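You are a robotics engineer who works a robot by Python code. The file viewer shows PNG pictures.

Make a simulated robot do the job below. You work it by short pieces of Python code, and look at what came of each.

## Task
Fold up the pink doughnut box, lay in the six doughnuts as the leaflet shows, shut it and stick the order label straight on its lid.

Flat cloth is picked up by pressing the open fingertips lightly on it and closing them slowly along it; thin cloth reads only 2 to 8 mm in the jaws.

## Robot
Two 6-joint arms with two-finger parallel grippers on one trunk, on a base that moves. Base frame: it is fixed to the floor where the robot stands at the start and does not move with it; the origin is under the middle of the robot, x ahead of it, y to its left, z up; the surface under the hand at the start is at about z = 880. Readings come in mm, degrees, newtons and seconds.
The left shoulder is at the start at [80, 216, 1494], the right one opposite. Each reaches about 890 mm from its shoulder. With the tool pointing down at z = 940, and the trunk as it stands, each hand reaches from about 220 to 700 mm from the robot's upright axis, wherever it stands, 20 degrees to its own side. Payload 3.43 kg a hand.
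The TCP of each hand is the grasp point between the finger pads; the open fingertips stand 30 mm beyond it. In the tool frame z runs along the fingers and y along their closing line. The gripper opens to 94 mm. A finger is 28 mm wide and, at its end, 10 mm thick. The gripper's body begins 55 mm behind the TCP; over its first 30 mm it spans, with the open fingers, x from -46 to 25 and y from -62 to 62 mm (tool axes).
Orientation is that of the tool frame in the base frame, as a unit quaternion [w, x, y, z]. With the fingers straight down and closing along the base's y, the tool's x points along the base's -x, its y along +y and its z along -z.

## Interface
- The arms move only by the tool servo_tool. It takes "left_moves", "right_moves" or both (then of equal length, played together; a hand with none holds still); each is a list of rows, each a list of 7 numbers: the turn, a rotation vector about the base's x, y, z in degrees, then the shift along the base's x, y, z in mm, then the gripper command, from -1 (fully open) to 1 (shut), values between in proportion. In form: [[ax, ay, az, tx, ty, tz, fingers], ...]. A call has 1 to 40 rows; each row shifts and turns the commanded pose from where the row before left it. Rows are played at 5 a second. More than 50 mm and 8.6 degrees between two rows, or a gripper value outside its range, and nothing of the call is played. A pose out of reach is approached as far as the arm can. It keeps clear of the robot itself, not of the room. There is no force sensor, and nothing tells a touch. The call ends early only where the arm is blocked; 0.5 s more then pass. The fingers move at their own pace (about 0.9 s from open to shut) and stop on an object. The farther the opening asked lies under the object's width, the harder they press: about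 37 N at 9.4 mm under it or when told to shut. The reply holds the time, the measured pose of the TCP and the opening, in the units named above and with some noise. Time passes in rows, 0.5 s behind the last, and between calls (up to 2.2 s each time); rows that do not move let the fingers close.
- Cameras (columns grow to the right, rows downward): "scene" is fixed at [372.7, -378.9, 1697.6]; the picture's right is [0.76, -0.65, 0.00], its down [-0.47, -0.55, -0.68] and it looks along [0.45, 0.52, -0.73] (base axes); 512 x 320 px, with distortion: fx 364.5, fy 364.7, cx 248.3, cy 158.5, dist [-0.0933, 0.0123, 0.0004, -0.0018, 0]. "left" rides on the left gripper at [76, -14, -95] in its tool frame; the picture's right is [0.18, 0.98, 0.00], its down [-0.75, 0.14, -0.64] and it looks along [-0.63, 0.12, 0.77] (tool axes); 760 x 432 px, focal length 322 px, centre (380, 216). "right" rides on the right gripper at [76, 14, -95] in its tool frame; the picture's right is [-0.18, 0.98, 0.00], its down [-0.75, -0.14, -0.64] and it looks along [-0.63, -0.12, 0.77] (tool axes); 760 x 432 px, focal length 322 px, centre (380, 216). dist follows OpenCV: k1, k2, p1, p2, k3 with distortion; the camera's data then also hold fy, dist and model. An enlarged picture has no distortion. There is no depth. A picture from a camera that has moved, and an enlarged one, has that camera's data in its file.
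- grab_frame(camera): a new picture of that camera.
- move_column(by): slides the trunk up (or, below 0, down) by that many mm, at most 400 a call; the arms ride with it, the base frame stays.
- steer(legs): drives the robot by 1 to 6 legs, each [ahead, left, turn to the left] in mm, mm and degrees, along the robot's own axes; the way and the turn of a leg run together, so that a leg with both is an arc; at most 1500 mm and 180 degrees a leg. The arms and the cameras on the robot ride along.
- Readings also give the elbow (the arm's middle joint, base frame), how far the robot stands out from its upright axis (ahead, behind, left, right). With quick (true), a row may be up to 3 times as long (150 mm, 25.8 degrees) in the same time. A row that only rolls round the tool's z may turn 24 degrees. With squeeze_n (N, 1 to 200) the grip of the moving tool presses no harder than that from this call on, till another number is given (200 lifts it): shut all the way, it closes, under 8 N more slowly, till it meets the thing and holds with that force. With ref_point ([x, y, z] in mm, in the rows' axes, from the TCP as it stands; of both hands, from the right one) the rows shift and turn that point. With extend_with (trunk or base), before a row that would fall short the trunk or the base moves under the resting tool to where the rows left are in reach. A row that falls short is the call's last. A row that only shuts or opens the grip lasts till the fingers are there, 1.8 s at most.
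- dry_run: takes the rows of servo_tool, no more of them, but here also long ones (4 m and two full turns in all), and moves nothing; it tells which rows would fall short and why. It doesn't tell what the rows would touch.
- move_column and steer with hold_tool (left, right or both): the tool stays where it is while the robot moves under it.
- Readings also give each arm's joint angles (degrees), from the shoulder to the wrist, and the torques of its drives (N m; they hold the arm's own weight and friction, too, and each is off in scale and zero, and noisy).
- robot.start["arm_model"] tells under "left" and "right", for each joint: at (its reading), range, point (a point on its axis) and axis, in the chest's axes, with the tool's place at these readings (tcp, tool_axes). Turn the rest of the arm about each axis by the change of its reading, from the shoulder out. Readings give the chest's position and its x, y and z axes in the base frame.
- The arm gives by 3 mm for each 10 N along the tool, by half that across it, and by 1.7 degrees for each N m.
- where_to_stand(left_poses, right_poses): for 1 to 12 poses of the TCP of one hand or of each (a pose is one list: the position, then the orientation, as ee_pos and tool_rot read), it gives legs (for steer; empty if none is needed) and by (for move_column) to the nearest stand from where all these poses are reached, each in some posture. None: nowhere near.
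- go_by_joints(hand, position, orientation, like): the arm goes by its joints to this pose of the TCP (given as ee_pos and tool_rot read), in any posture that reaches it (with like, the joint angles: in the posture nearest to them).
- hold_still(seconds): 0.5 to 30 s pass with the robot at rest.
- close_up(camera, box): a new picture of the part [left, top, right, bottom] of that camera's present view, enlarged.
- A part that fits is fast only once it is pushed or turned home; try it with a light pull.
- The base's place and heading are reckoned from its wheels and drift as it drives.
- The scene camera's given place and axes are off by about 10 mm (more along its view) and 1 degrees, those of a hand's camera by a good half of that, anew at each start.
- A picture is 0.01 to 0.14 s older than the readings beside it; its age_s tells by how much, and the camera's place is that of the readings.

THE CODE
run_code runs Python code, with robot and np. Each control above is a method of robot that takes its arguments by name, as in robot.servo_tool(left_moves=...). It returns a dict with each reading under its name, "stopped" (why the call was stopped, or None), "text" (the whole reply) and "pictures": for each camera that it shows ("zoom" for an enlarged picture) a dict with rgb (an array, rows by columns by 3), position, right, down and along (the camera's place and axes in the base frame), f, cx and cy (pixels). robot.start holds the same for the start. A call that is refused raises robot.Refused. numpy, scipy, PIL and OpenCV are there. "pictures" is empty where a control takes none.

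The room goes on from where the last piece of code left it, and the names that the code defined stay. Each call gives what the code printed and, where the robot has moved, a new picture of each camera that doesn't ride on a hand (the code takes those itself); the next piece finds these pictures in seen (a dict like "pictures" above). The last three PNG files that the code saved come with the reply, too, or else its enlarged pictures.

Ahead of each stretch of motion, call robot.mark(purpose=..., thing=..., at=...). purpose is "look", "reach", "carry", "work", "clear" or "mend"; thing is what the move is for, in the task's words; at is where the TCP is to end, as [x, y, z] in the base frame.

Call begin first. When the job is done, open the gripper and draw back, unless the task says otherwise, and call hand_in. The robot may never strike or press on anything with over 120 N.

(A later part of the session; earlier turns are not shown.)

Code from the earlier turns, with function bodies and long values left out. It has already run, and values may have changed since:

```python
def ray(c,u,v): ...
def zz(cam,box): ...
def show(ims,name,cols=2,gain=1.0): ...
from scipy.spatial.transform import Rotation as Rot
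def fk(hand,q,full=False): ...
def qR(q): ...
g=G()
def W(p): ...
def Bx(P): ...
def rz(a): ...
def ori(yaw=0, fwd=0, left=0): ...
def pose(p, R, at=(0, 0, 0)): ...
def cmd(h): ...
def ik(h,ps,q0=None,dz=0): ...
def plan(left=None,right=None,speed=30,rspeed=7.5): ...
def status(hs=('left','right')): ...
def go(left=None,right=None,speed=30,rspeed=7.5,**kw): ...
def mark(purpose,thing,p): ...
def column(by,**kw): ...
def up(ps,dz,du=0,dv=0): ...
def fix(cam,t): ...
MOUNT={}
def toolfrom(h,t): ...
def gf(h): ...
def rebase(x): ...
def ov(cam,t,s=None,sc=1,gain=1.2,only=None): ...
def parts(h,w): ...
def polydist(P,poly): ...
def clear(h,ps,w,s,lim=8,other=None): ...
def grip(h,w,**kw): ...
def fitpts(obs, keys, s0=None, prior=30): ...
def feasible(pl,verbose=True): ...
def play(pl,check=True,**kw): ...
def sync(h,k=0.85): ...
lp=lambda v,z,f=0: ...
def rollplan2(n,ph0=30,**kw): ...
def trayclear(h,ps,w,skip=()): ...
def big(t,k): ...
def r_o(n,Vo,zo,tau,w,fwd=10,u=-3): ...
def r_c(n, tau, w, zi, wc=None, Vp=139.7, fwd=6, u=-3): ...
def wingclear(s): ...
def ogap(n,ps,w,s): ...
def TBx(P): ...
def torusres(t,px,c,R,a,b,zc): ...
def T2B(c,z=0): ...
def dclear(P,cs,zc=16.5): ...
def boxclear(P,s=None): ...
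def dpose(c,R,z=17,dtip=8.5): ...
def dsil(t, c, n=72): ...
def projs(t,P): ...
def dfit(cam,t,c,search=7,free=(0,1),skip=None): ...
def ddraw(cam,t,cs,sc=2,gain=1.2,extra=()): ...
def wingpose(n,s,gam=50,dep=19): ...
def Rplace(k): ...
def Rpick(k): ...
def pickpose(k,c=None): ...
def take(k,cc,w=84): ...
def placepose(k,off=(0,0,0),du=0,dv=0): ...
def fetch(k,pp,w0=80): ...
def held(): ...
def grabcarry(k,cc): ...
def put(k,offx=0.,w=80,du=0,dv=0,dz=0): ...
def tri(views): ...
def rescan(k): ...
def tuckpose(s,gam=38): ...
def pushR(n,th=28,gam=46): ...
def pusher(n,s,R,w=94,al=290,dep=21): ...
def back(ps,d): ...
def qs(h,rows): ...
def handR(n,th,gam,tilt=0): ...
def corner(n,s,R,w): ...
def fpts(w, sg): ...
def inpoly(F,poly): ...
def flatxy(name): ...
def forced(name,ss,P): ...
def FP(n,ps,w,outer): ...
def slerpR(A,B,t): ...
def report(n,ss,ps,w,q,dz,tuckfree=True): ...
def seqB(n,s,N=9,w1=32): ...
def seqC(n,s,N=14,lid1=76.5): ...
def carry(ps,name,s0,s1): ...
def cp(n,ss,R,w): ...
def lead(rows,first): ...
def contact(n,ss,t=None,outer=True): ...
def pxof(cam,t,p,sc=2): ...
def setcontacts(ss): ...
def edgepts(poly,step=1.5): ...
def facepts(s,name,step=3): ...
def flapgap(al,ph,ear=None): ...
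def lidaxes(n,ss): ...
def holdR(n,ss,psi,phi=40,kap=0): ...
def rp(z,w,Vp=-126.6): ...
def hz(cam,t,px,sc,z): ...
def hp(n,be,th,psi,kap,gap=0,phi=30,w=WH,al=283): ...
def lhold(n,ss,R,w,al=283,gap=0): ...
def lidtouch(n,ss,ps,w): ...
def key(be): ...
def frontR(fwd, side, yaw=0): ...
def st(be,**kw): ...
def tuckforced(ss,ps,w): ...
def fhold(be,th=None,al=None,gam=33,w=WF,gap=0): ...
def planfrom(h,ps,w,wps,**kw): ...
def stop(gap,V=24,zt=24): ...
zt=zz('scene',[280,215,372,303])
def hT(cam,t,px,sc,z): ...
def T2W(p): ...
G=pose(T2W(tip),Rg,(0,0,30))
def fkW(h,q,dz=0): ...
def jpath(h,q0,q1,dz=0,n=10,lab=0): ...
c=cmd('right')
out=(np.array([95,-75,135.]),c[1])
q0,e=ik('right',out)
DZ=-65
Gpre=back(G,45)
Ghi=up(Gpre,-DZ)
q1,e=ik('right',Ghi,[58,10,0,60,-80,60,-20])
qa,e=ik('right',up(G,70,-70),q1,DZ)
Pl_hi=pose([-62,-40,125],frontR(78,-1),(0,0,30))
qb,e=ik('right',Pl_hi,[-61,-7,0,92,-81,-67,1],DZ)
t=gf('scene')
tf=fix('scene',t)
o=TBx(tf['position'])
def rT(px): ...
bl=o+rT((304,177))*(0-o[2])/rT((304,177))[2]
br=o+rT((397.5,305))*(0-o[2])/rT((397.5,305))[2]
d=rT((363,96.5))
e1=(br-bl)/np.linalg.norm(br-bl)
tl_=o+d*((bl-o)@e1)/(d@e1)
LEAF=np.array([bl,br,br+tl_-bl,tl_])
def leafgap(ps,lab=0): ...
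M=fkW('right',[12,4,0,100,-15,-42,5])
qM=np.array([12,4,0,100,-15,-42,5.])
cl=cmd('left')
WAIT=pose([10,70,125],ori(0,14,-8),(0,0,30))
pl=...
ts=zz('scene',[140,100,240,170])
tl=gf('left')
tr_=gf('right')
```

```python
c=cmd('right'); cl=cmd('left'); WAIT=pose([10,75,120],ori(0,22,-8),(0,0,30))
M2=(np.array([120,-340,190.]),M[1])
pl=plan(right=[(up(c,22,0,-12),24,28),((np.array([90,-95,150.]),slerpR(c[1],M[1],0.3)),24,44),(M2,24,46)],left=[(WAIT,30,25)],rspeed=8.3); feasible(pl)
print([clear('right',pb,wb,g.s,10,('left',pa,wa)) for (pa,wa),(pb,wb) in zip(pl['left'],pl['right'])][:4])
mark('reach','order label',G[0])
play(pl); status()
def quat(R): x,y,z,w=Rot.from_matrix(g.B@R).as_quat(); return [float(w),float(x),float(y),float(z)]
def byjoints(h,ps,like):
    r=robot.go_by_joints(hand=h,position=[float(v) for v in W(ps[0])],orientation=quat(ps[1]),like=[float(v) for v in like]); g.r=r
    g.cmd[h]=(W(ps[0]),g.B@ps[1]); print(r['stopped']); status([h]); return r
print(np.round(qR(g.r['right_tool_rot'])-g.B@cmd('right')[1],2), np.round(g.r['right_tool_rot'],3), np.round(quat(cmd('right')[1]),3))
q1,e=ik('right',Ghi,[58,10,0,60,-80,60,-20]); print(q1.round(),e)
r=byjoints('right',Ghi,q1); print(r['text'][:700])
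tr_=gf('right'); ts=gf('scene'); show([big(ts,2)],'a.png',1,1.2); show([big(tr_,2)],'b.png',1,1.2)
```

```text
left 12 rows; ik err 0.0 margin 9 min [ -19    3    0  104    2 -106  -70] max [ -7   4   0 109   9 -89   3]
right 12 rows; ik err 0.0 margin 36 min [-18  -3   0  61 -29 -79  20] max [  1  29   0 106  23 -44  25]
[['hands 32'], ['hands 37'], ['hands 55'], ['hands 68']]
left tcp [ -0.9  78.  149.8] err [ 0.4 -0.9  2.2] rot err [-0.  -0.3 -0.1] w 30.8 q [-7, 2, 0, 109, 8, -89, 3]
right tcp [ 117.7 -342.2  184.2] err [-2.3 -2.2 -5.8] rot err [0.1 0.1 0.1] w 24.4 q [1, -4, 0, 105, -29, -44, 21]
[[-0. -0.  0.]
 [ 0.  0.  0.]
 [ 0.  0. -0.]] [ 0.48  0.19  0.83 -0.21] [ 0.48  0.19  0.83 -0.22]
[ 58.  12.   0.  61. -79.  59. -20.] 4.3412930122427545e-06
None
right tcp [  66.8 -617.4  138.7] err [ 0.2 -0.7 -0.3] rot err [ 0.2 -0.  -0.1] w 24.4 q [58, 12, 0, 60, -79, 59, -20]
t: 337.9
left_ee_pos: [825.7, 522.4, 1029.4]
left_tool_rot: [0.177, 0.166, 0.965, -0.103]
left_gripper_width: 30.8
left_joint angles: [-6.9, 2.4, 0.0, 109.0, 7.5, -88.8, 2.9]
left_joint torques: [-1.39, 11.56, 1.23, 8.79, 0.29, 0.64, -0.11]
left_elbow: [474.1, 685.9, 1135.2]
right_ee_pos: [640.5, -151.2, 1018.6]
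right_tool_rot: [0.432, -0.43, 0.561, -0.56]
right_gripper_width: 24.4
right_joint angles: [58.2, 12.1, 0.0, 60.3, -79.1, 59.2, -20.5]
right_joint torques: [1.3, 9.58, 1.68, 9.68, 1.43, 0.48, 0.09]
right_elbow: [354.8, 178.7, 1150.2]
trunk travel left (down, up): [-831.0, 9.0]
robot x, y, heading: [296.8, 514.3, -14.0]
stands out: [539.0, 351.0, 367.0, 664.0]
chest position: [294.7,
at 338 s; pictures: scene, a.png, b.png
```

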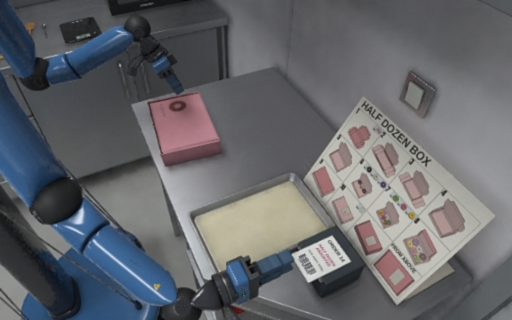

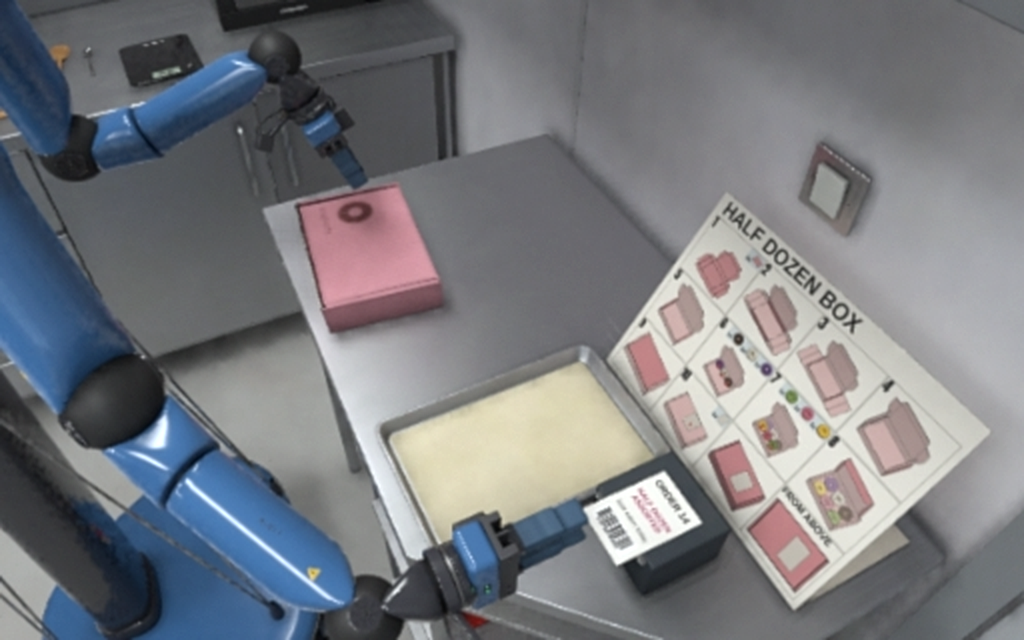

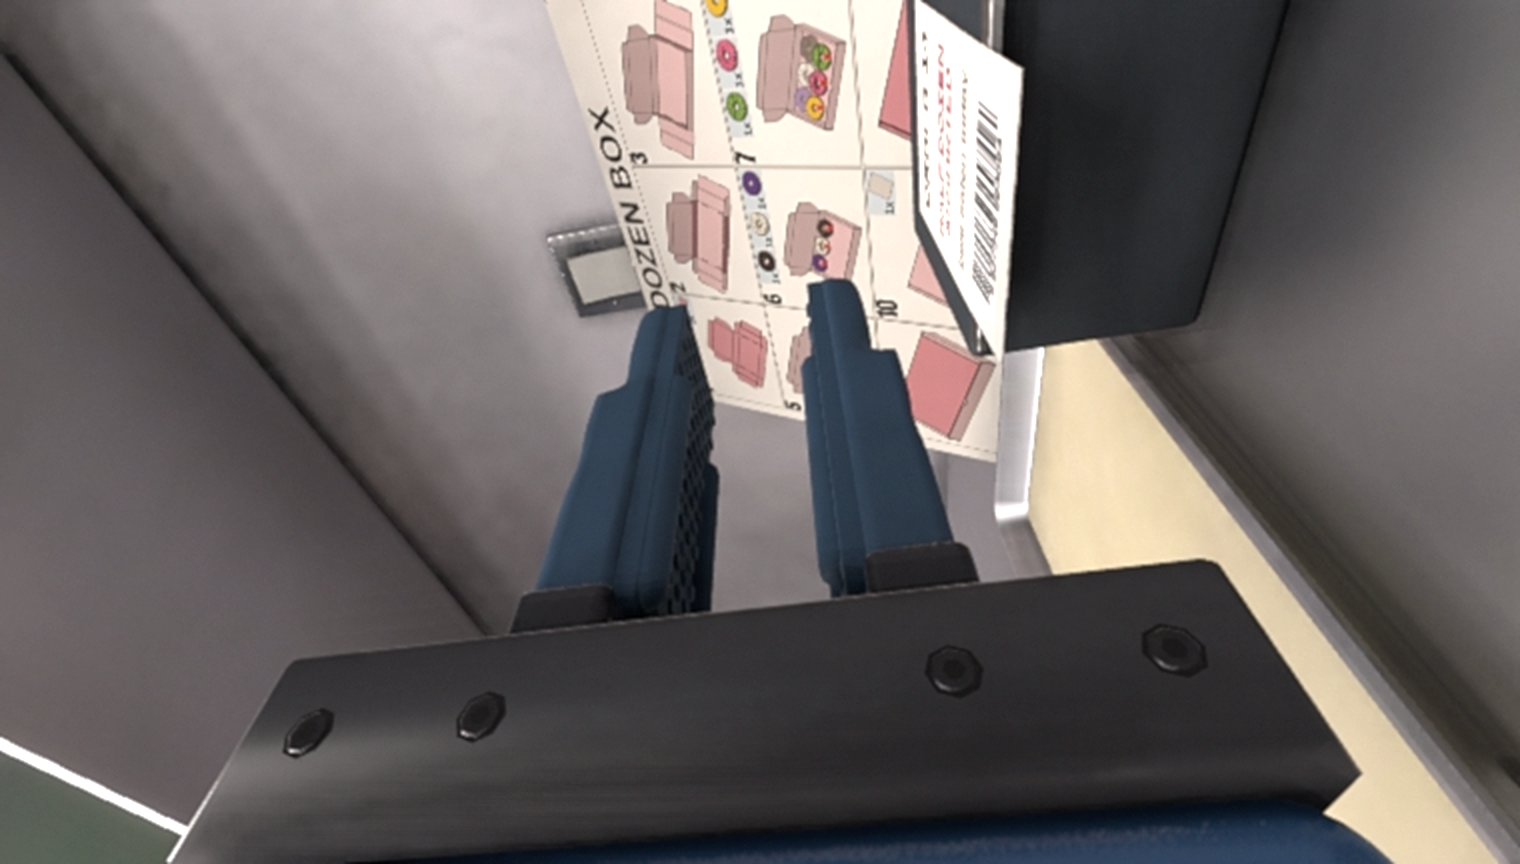

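```python
zr=zz('right',[400,0,620,200]); zs=zz('scene',[285,225,360,290]); zb=zz('scene',[140,85,230,172]); tl=gf('left')
show([big(zr,2)],'a.png',1,1.0); show([big(zb,3)],'b.png',1,1.3); show([ov('left',tl,sc=2,only=['F','B','lid','s','t'])],'c.png',1)
```

```text
at 338 s; pictures: a.png, b.png, c.png
```

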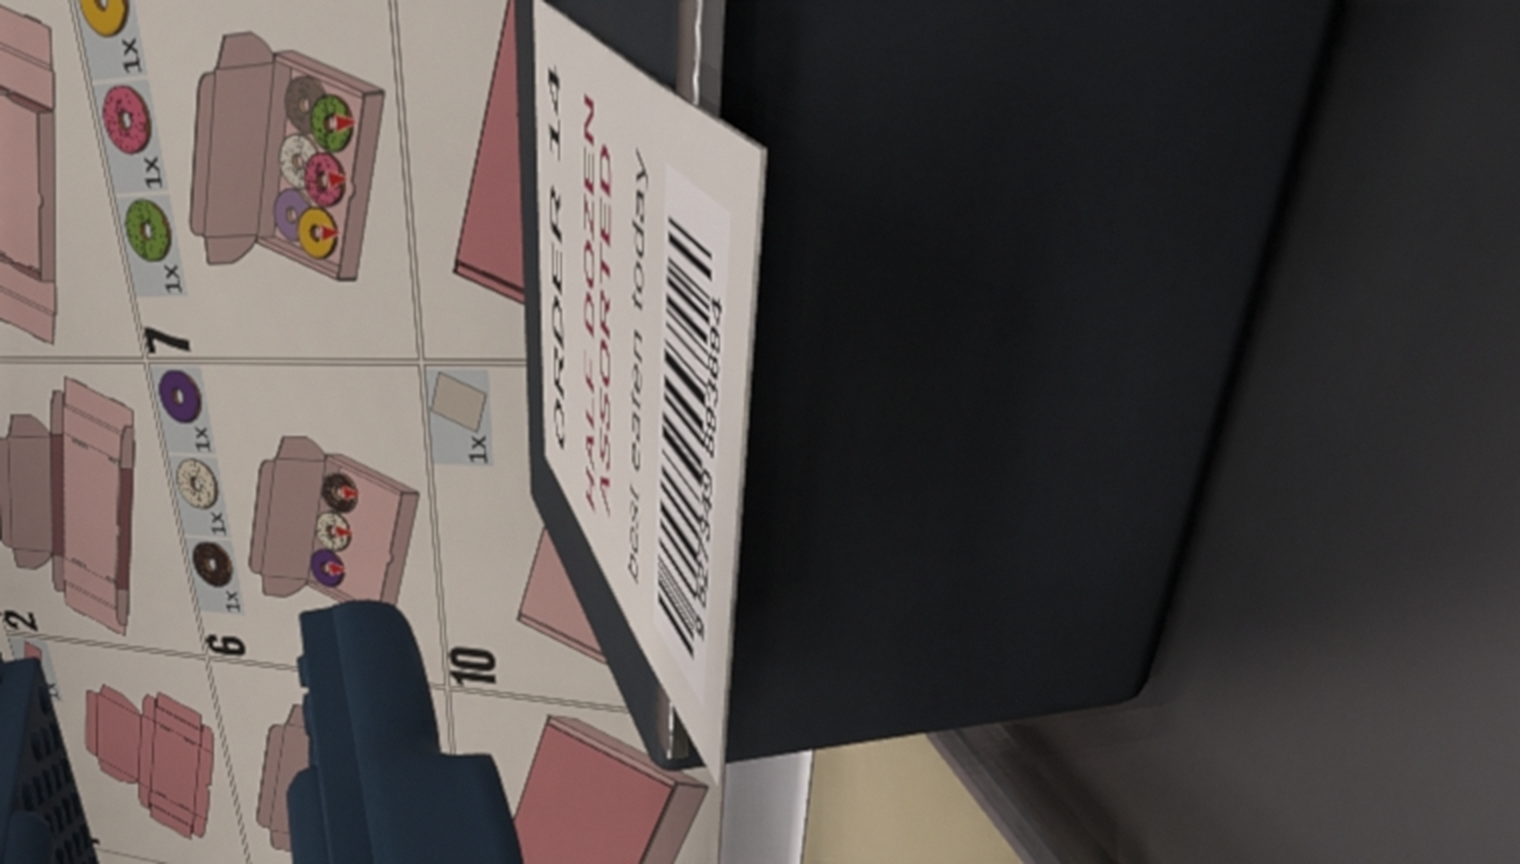

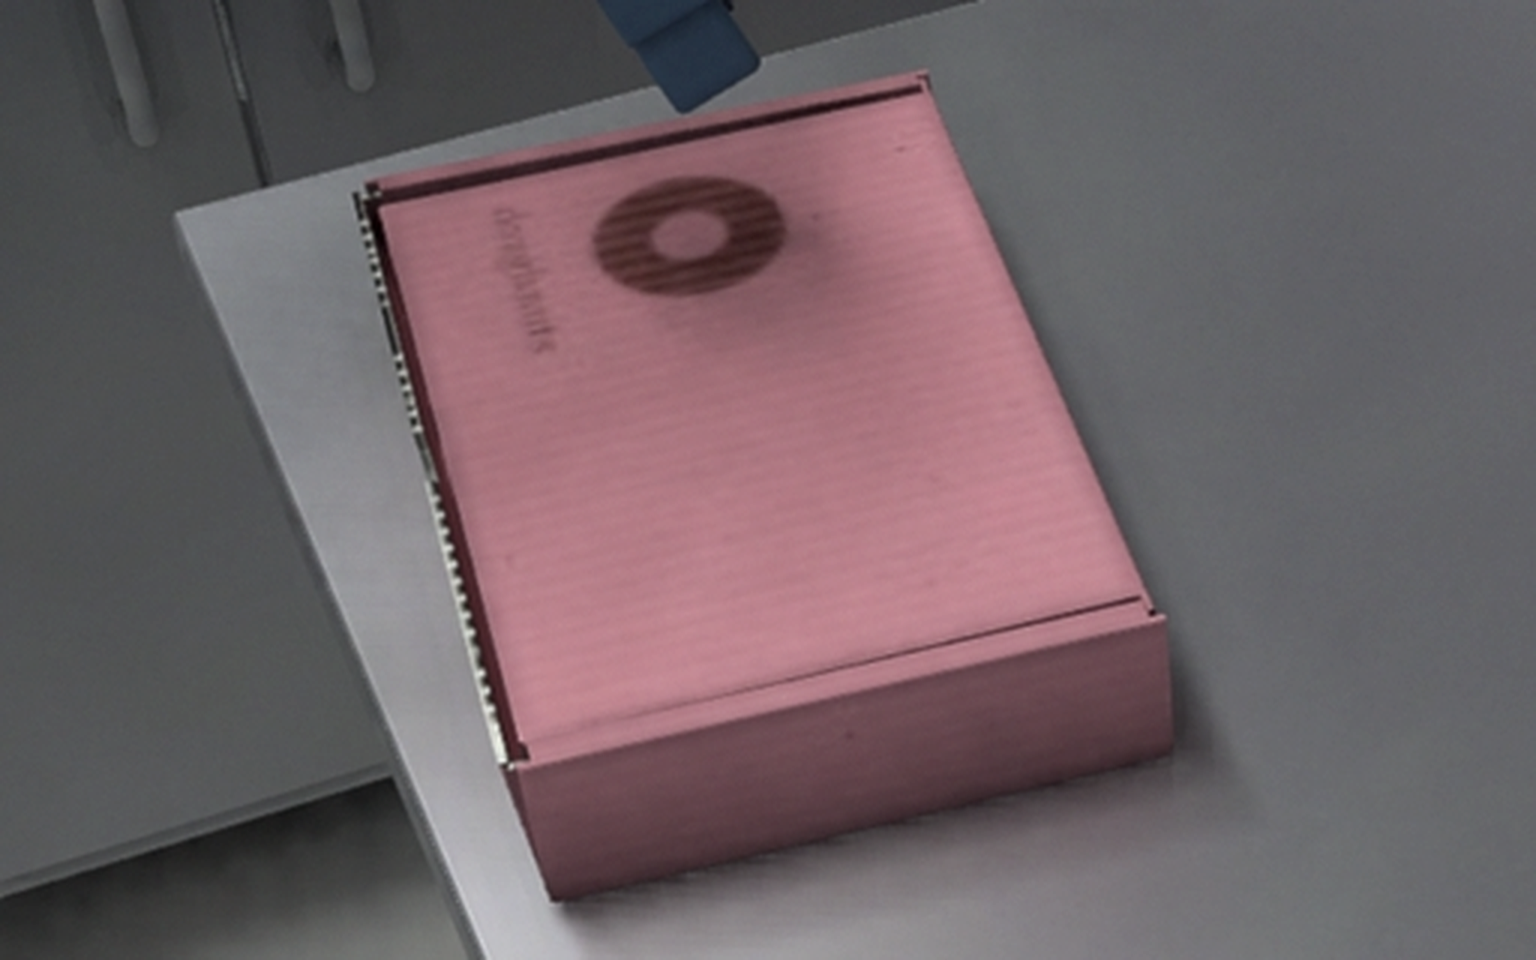

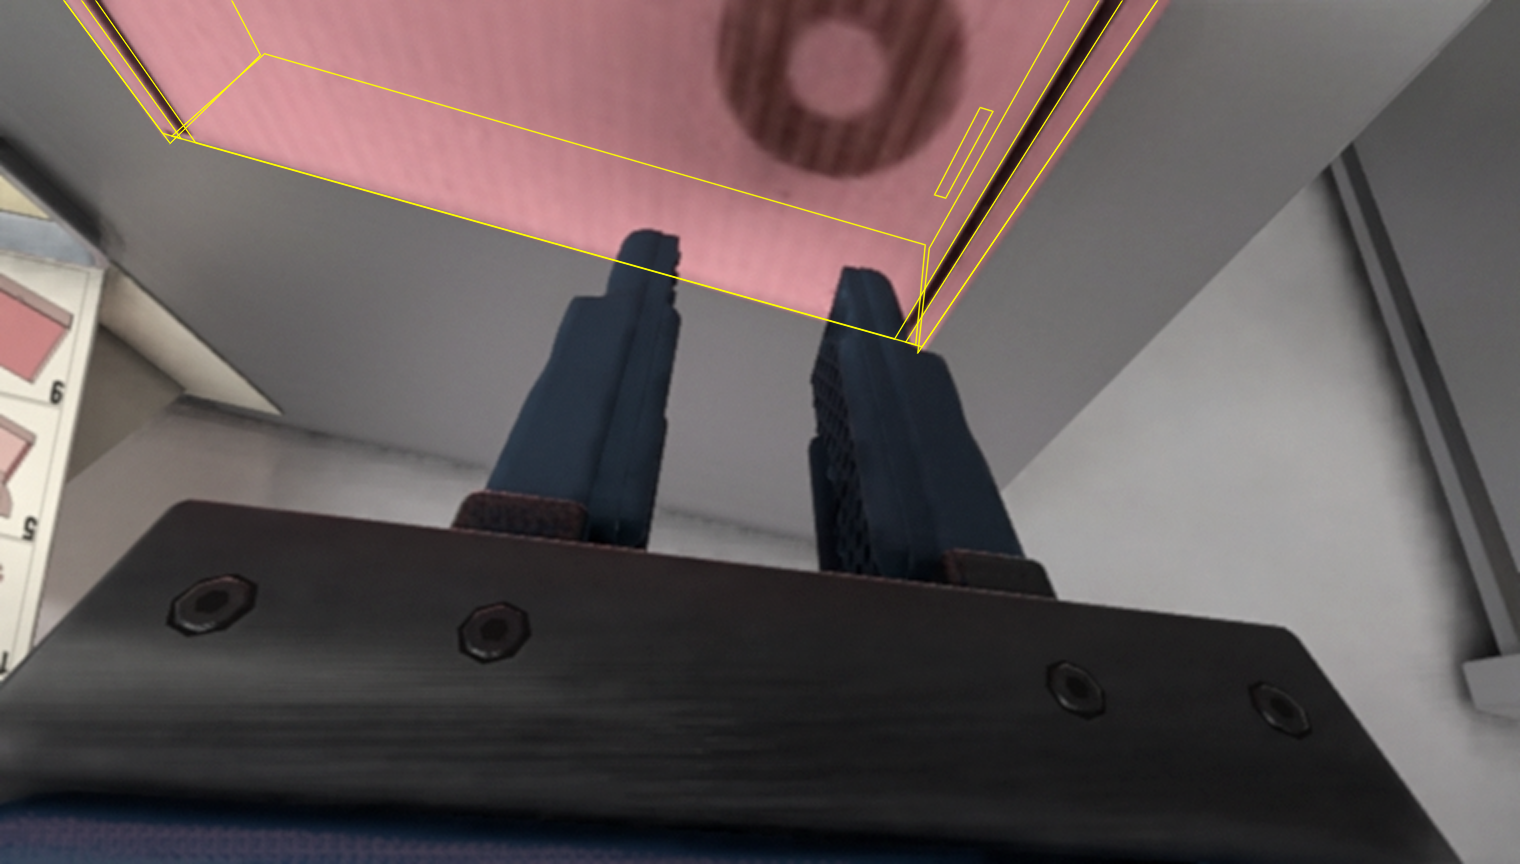

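```python
for nm,a,b_ in (('FL',(718,783),(384,419)),('FR',(765,150),(575,724)),('BL',(545,455),(821,220))):
    P,res=tri([('right',zr,2,a),('scene',zt,3,b_)]); print(nm,TBx(P).round(1),res)
obsS=('scene',zb,3,[('lid',(317.5,125.5,-1.2),(380,207)),('lid',(317.5,-125.5,-1.2),(526,742)),('lid',(143,125.5,-1.2),(929,91)),('lid',(143,-125.5,-1.2),(1144,594)),('sR',(-90.5,-135.7,-1),(555,901)),('sR',(90.5,-135.7,-1),(1173,752)),('F',(-142,-133.5),(503,765)),('F',(-142,133.5),(357,193))])
obsL=('left',tl,2,[('lid',(143,-125.5,-1.2),(190,135))])
s1=fitpts([obsS,obsL],['u','v','yaw','lid','F','B'],prior=10); print(180-s1['B']-s1['lid'])
show([ov('scene',zb,s1,sc=3,only=['F','B','lid','s','t'])],'a.png',1)
```

```text
FL [  48.6 -529.8   74. ] [2.2, 2.2]
FR [  47.9 -605.3   73.9] [1.4, 1.4]
BL [ 161.4 -529.6   74.9] [1.9, 1.9]
{'u': -2.23, 'v': -1.13, 'yaw': -0.45, 'lid': 89.23, 'F': 84.38, 'B': 91.93} res [ 0.8 -0.6  0.   0.4 -0.7 -1.   0.3 -0.9 -0.8  0.3  1.3 -0.2  0.4  0.  -0.6 -0.8 -2.8 -0.2]
-1.1600000000000108
at 338 s; pictures: a.png
```

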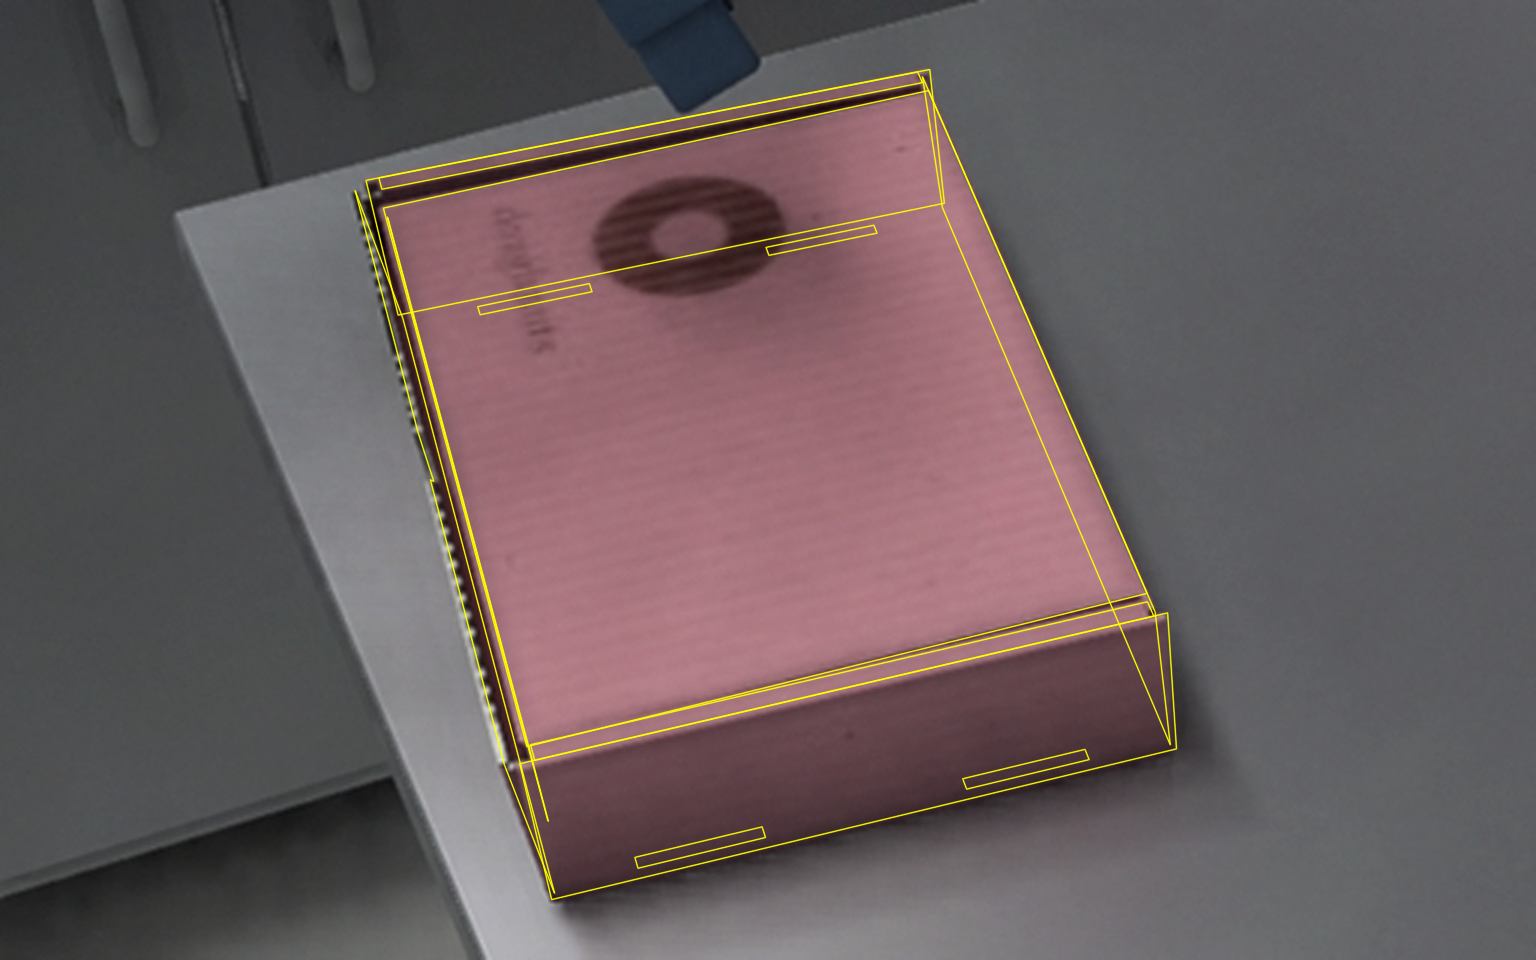

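```python
rebase([-2.4,-0.6,-0.45]); g.s.update(lid=88.8,F=84.5,B=92)
RT=g.B.T@g.TB; Rg=RT@rz(0.3)@frontR(90,-1); G=pose(T2W([48+16.5,-566.5,74]),Rg,(0,0,30))
mark('reach','order label',G[0])
column(-65,hold_tool='left'); status(); print(G[0],sync('right'),cmd('right')[0])
zr=zz('right',[300,0,520,200]); tr_=gf('right'); ts=zz('scene',[230,215,372,310])
show([big(zr,2)],'a.png',1,1.0); show([big(ts,2)],'b.png',1,1.3)
```

```text
column -59.09999999999991 None
left tcp [  0.8  78.8 149.6] err [0. 0. 0.] rot err [0. 0. 0.] w 30.8 q [-7, 6, 0, 116, 8, -99, 4]
right tcp [  75.5 -615.7   73.8] err [0. 0. 0.] rot err [0. 0. 0.] w 24.4 q [58, 13, 0, 59, -78, 59, -22]
[ 119.54 -610.93   74.  ] [-0.4 -0.3 -0.7] [  75.1  -615.94   73.15]
at 340 s; pictures: scene, a.png, b.png
```

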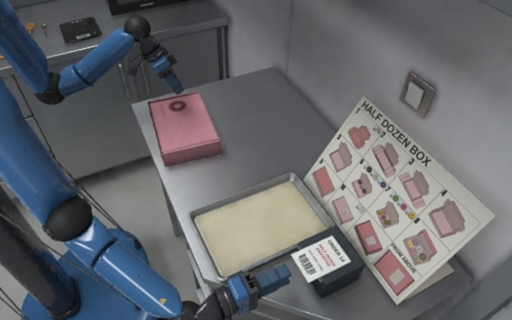

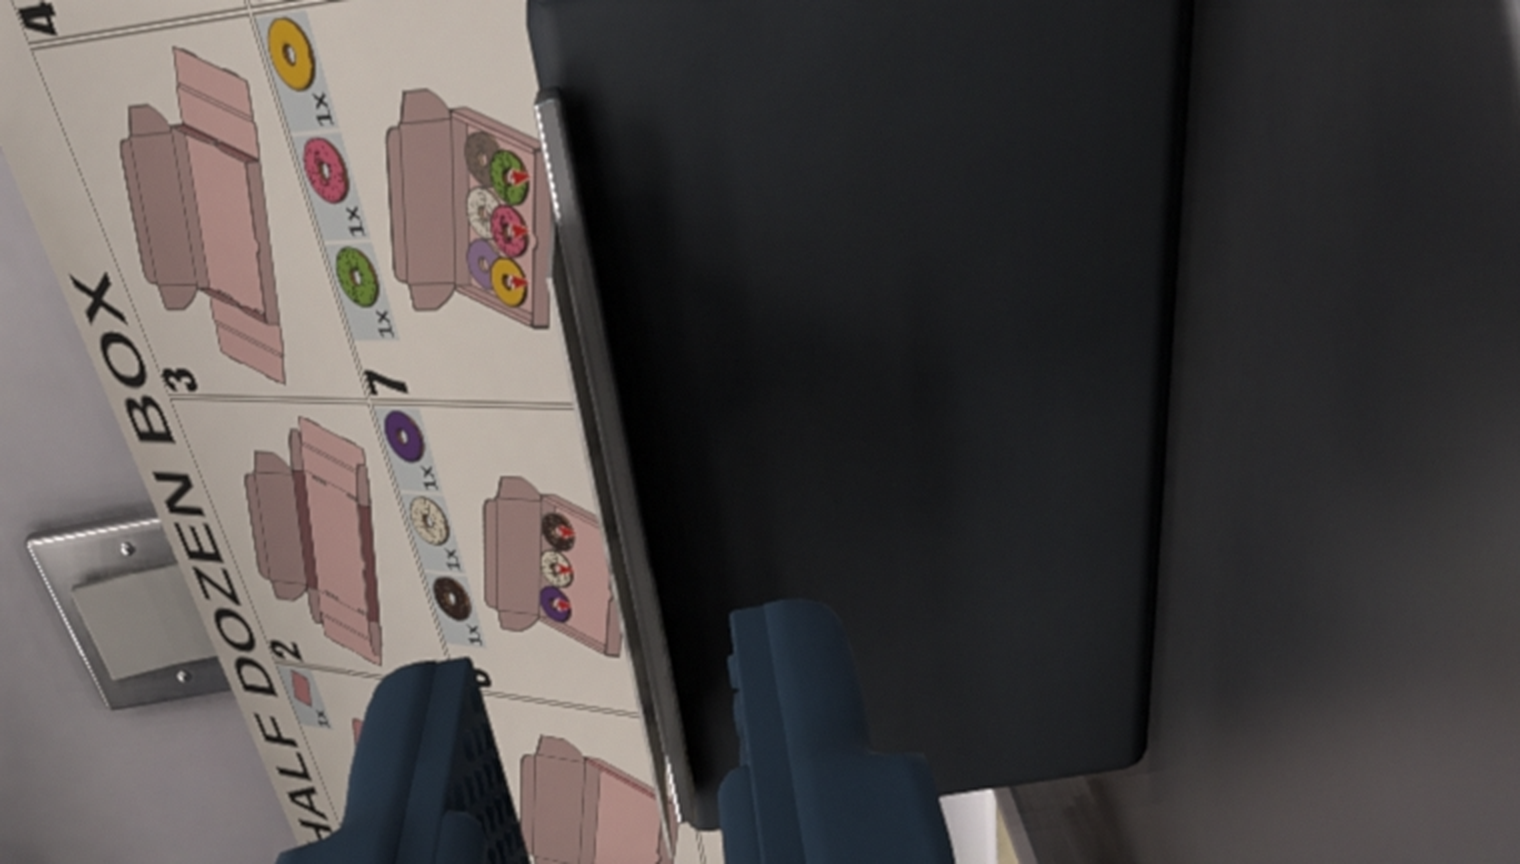

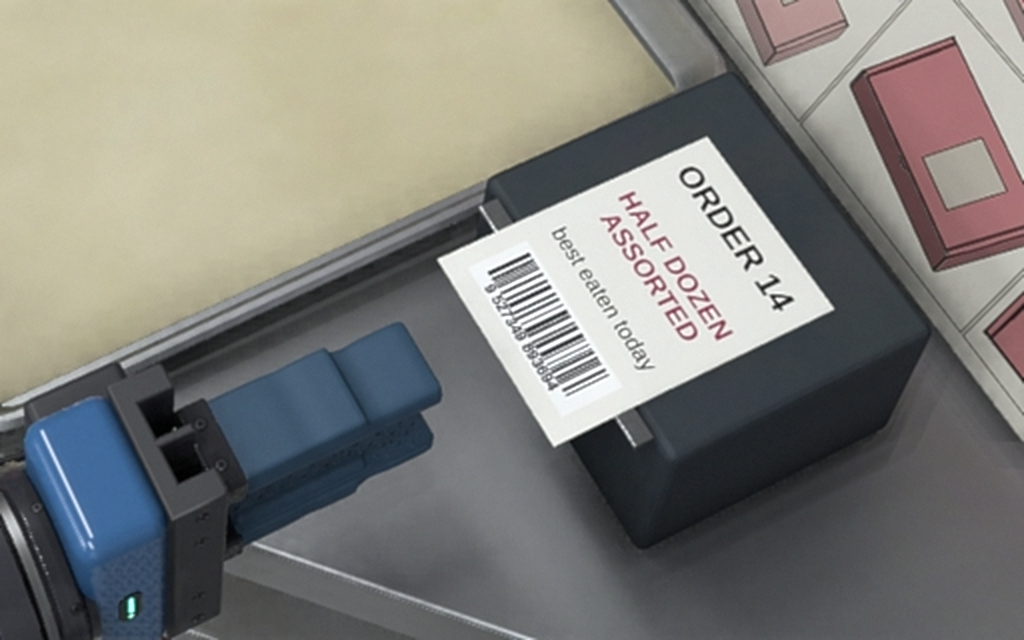

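```python
def intool(h,t,px,sc,zt_):
    tf=fix(h,t); P,R=toolfrom(h,t); d=ray(tf,px[0]/sc,px[1]/sc)@R; o=(np.array(tf['position'])-P)@R; return o+d*(zt_-o[2])/d[2]
for p in ((551,279),(600,520),(640,715)): print(intool('right',zr,p,2,58.5).round(1))
print(MOUNT['right'][0])
c=cmd('right'); print(Rot.from_matrix(G[1]@c[1].T).as_rotvec(degrees=True).round(1))
show([zr],'a.png',1)
```

```text
[38.7 -0.2 58.5]
[12.9 -0.4 58.5]
[-12.7  -0.5  58.5]
[ 76.  14. -95.]
[-0.2  0.1  0.1]
at 340 s; pictures: a.png
```

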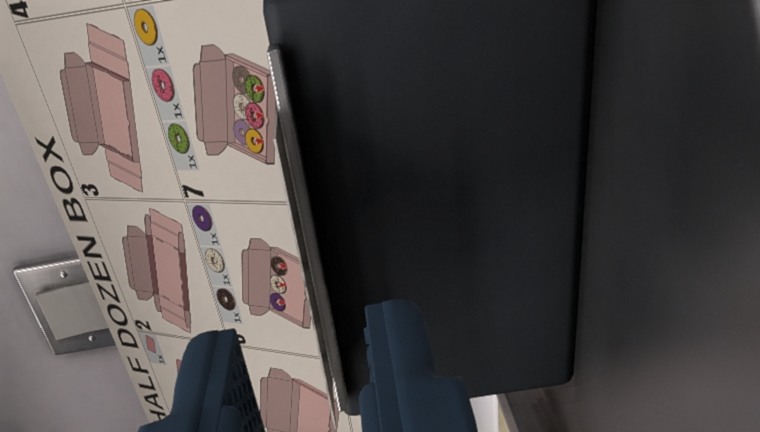

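```python
G=(np.r_[G[0][:2],cmd('right')[0][2]+0.3],G[1])
go(right=[(back(G,20),20,16),(G,12,10)])
zr=zz('right',[300,60,480,240]); ts=zz('scene',[260,215,372,300])
for p in []: pass
show([big(zr,2)],'a.png',1,1.3); show([big(ts,2)],'b.png',1,1.3)
```

```text
right tcp [ 119.9 -610.7   74.9] err [0.4 0.2 1.4] rot err [-0.3 -0.   0.1] w 12.2 q [53, 18, 0, 51, -75, 55, -26]
at 341 s; pictures: scene, a.png, b.png
```

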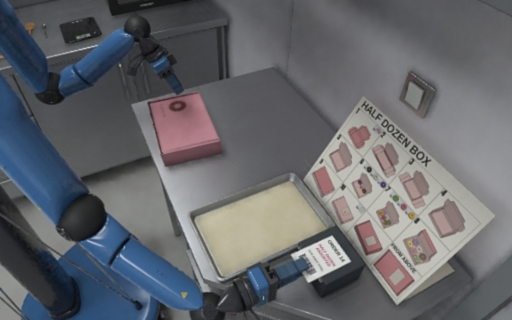

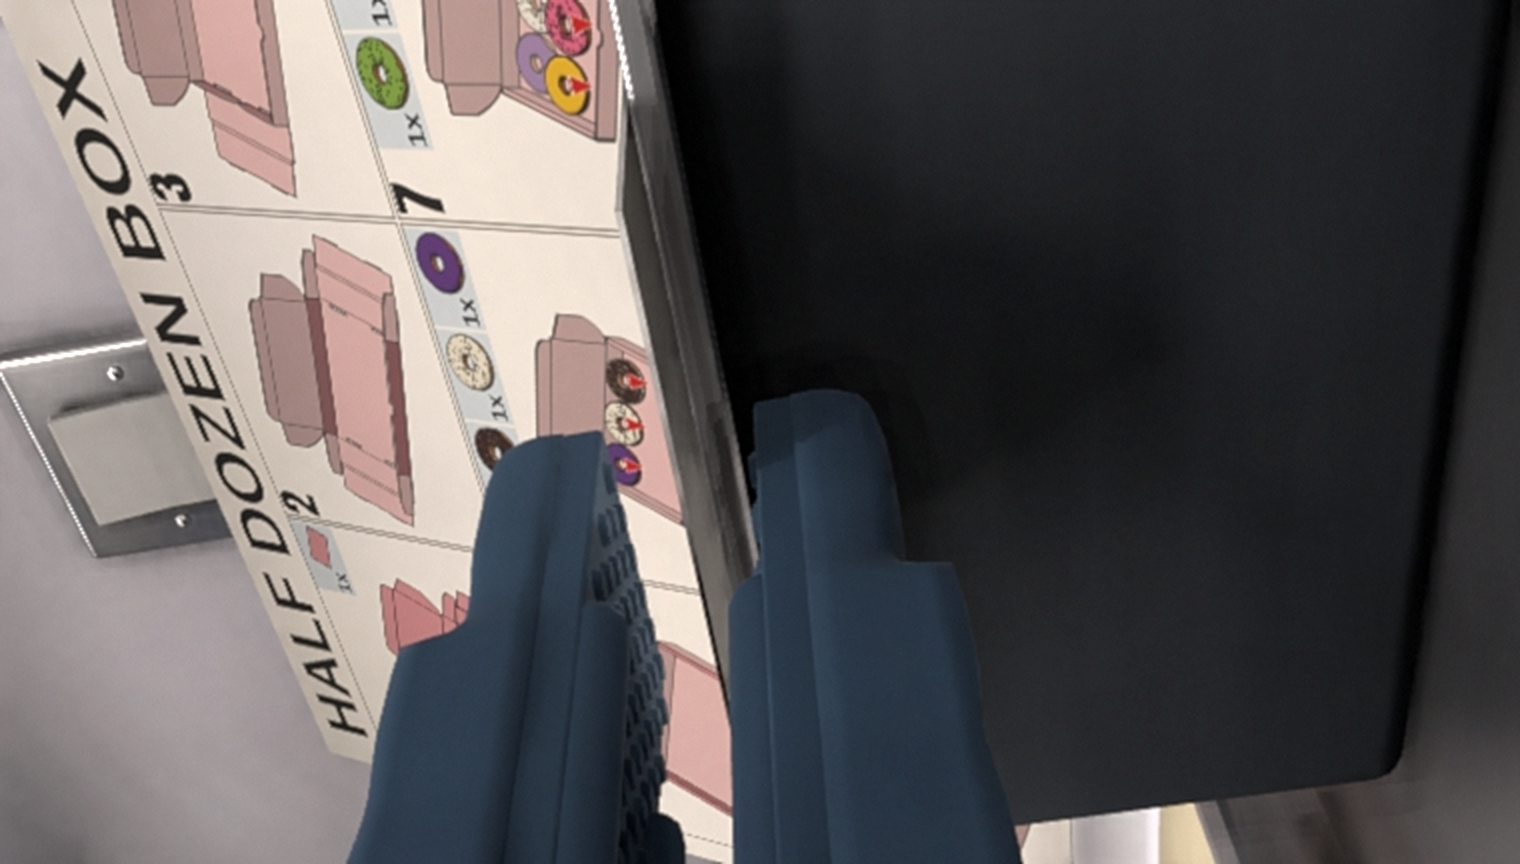

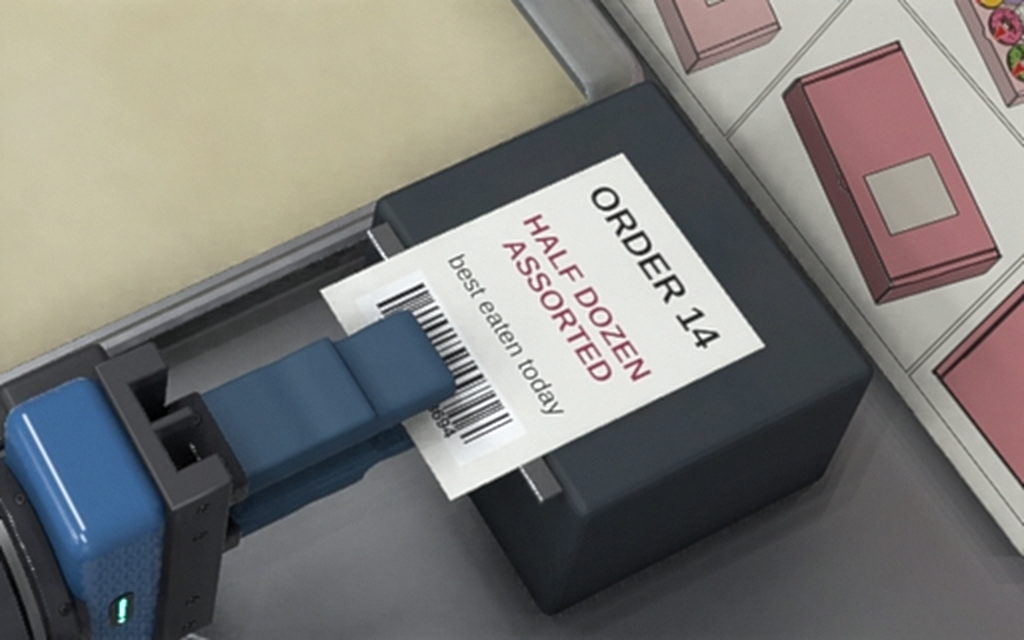

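```python
print(intool('right',zr,(619,210),2,13.5).round(1))
grip('right',0)
c=cmd('right'); bk=-c[1][:,2]
mark('carry','order label',pose([-40,-40,68],frontR(82,-1),(0,0,30))[0])
play({'right':[((c[0]+bk*d+[0,0,dz],c[1]),0) for d,dz in ((3,0.3),(8,1),(15,2))]}); status(['right'])
zr=zz('right',[280,0,500,240]); ts=zz('scene',[260,215,372,300])
show([big(zr,2)],'a.png',1,1.3); show([big(ts,2)],'b.png',1,1.3)
```

```text
[38.3  1.2 13.5]
right width 0.5
right tcp [ 102.3 -611.8   76.3] err [-2.3  0.8  0.8] rot err [-0.3 -0.   0. ] w 0.5 q [55, 16, 0, 55, -77, 56, -24]
at 343 s; pictures: scene, a.png, b.png
```

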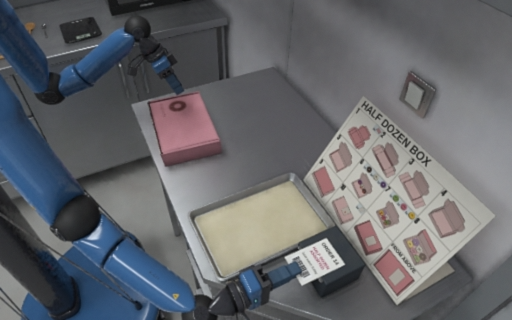

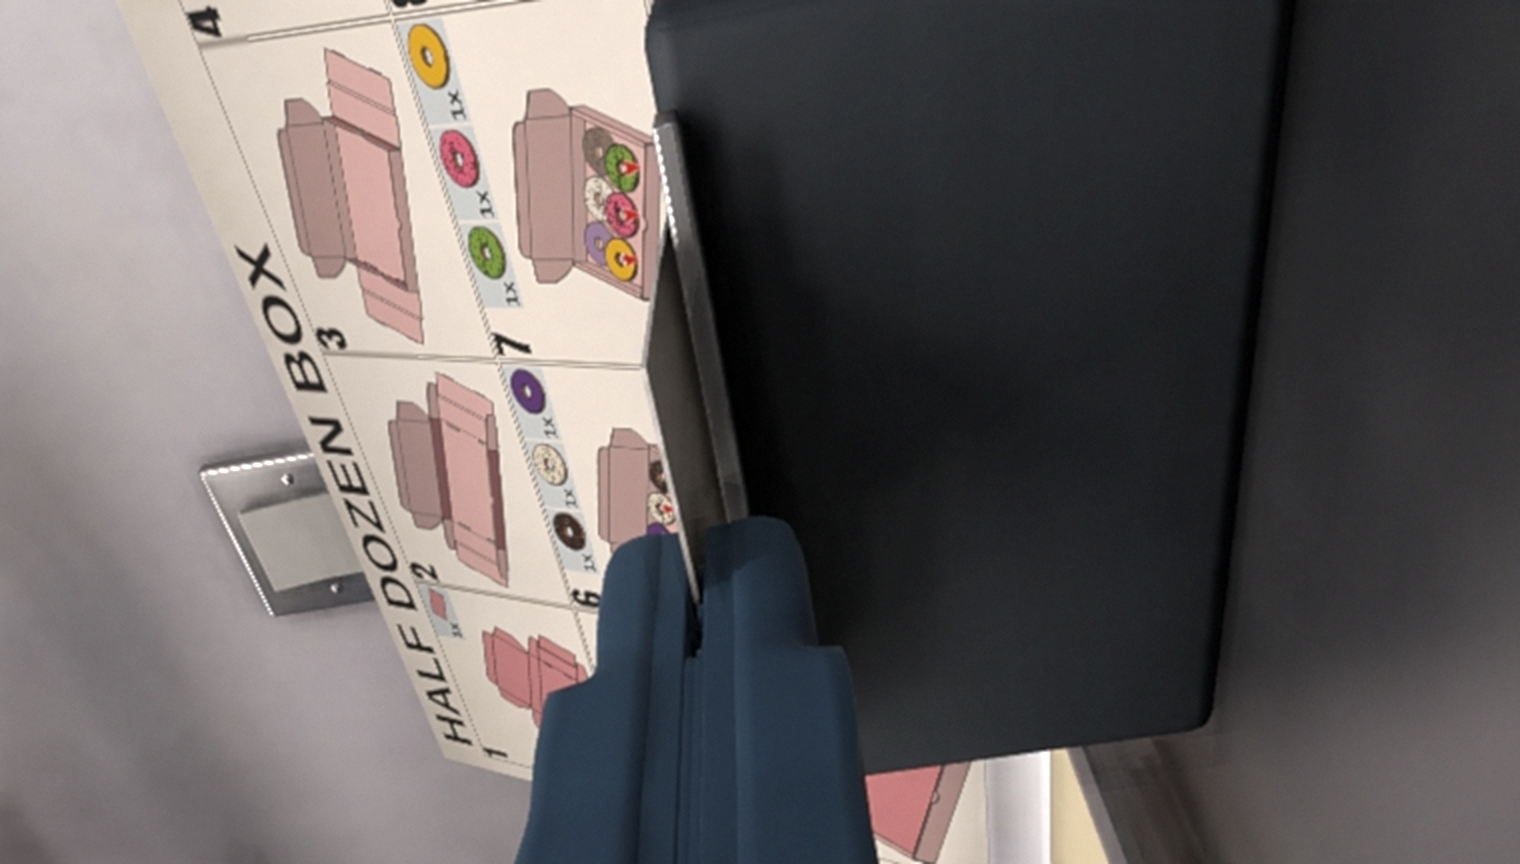

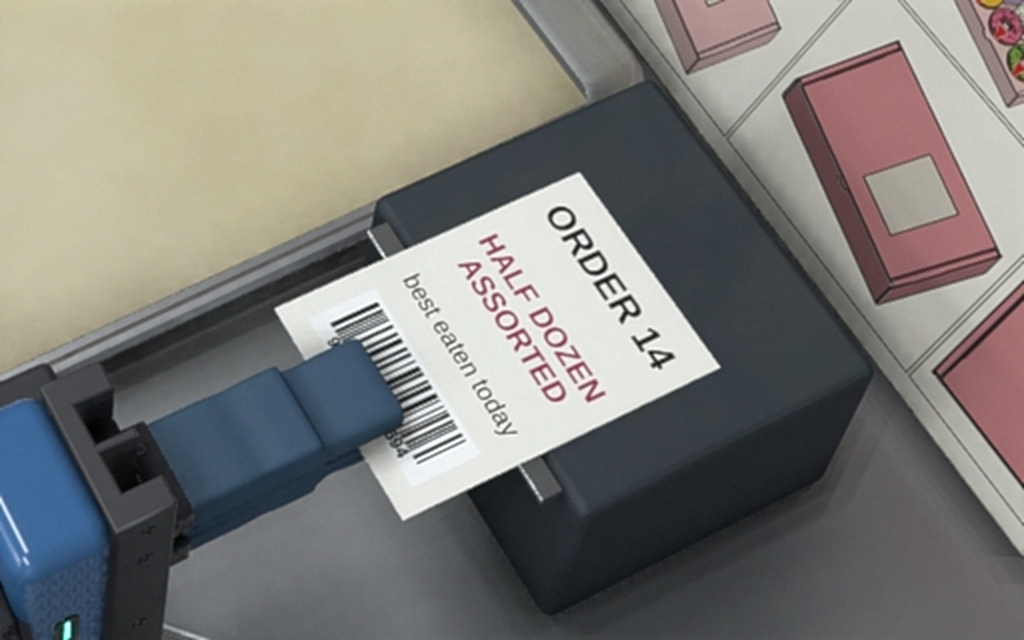

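```python
status()
```

```text
left tcp [  0.6  78.4 148.9] err [-0.2 -0.4 -0.7] rot err [0. 0. 0.] w 30.8 q [-7, 6, 0, 116, 8, -99, 4]
right tcp [ 102.3 -611.8   76.3] err [-2.3  0.8  0.8] rot err [-0.3 -0.   0. ] w 0.5 q [55, 16, 0, 55, -77, 56, -24]
at 343 s; pictures: none, as the robot has not moved
```

```python
ts=gf('scene'); tr_=gf('right'); tl=gf('left')
z1=zz('scene',[140,85,230,172]); z2=zz('scene',[260,215,372,300])
show([big(ts,2)],'a.png',1)
show([tr_,tl],'b.png',1)
show([z1,z2],'c.png',2)
print(g.s)
print(G, Rg)
```

```text
{'F': 84.5, 'B': 92, 'lid': 88.8, 'wL': 88, 'eFR': 90, 'eBR': 90, 'eFL': 90, 'eBL': 90, 'iL': 90, 'sR': 90, 'tR': 90, 'iR': 90, 'sL': 90, 'tL': 90, 'wR': 88, 'tuck': 90}
(array([ 119.54, -610.93,   73.45]), array([[ 0.11, -0.  ,  0.99],
       [-0.99, -0.  ,  0.11],
       [ 0.  , -1.  , -0.  ]])) [[ 0.11 -0.    0.99]
 [-0.99 -0.    0.11]
 [ 0.   -1.   -0.  ]]
at 343 s; pictures: a.png, b.png, c.png
```

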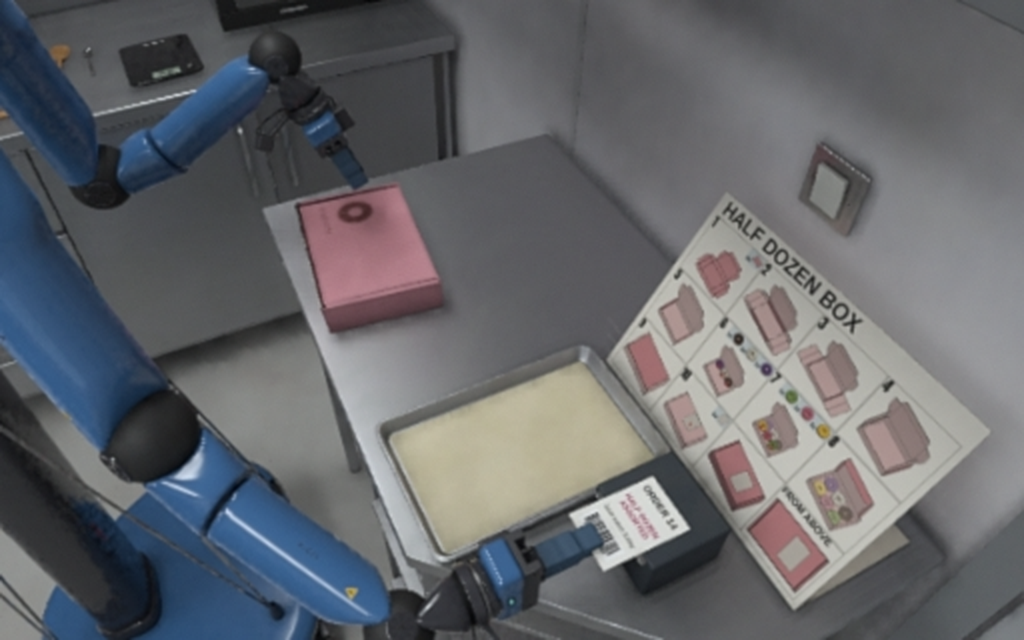

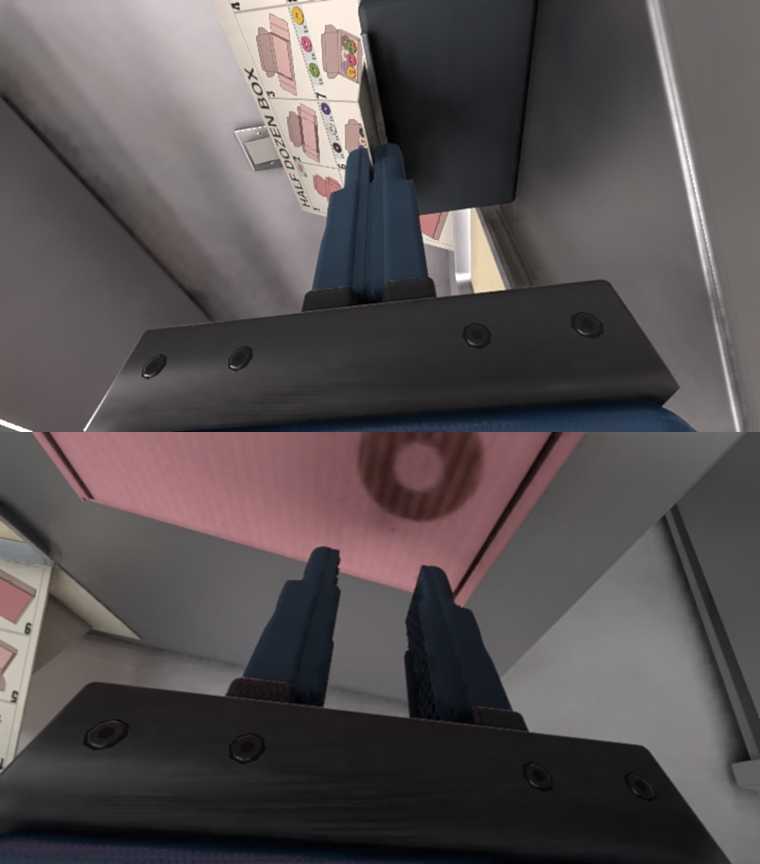

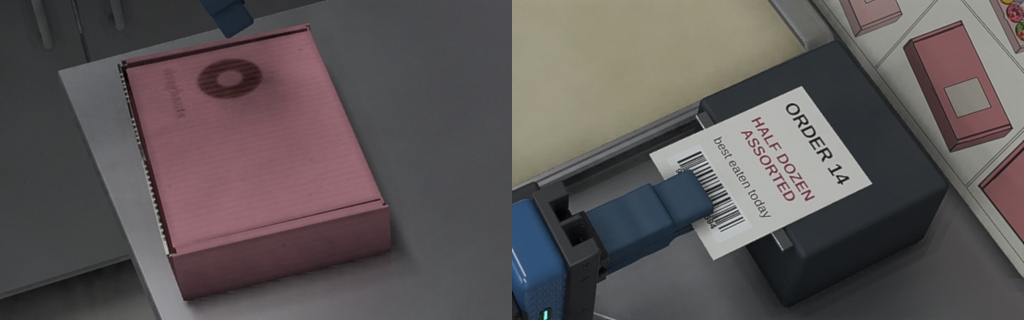

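```python
za=zz('scene',[360,235,430,305]); zb=zz('scene',[325,180,395,262])
print(za['rgb'].shape)
show([big(za,2)],'a.png',1,1.2); show([big(zb,2)],'b.png',1,1.2)
```

```text
(320, 512, 3)
at 343 s; pictures: a.png, b.png
```

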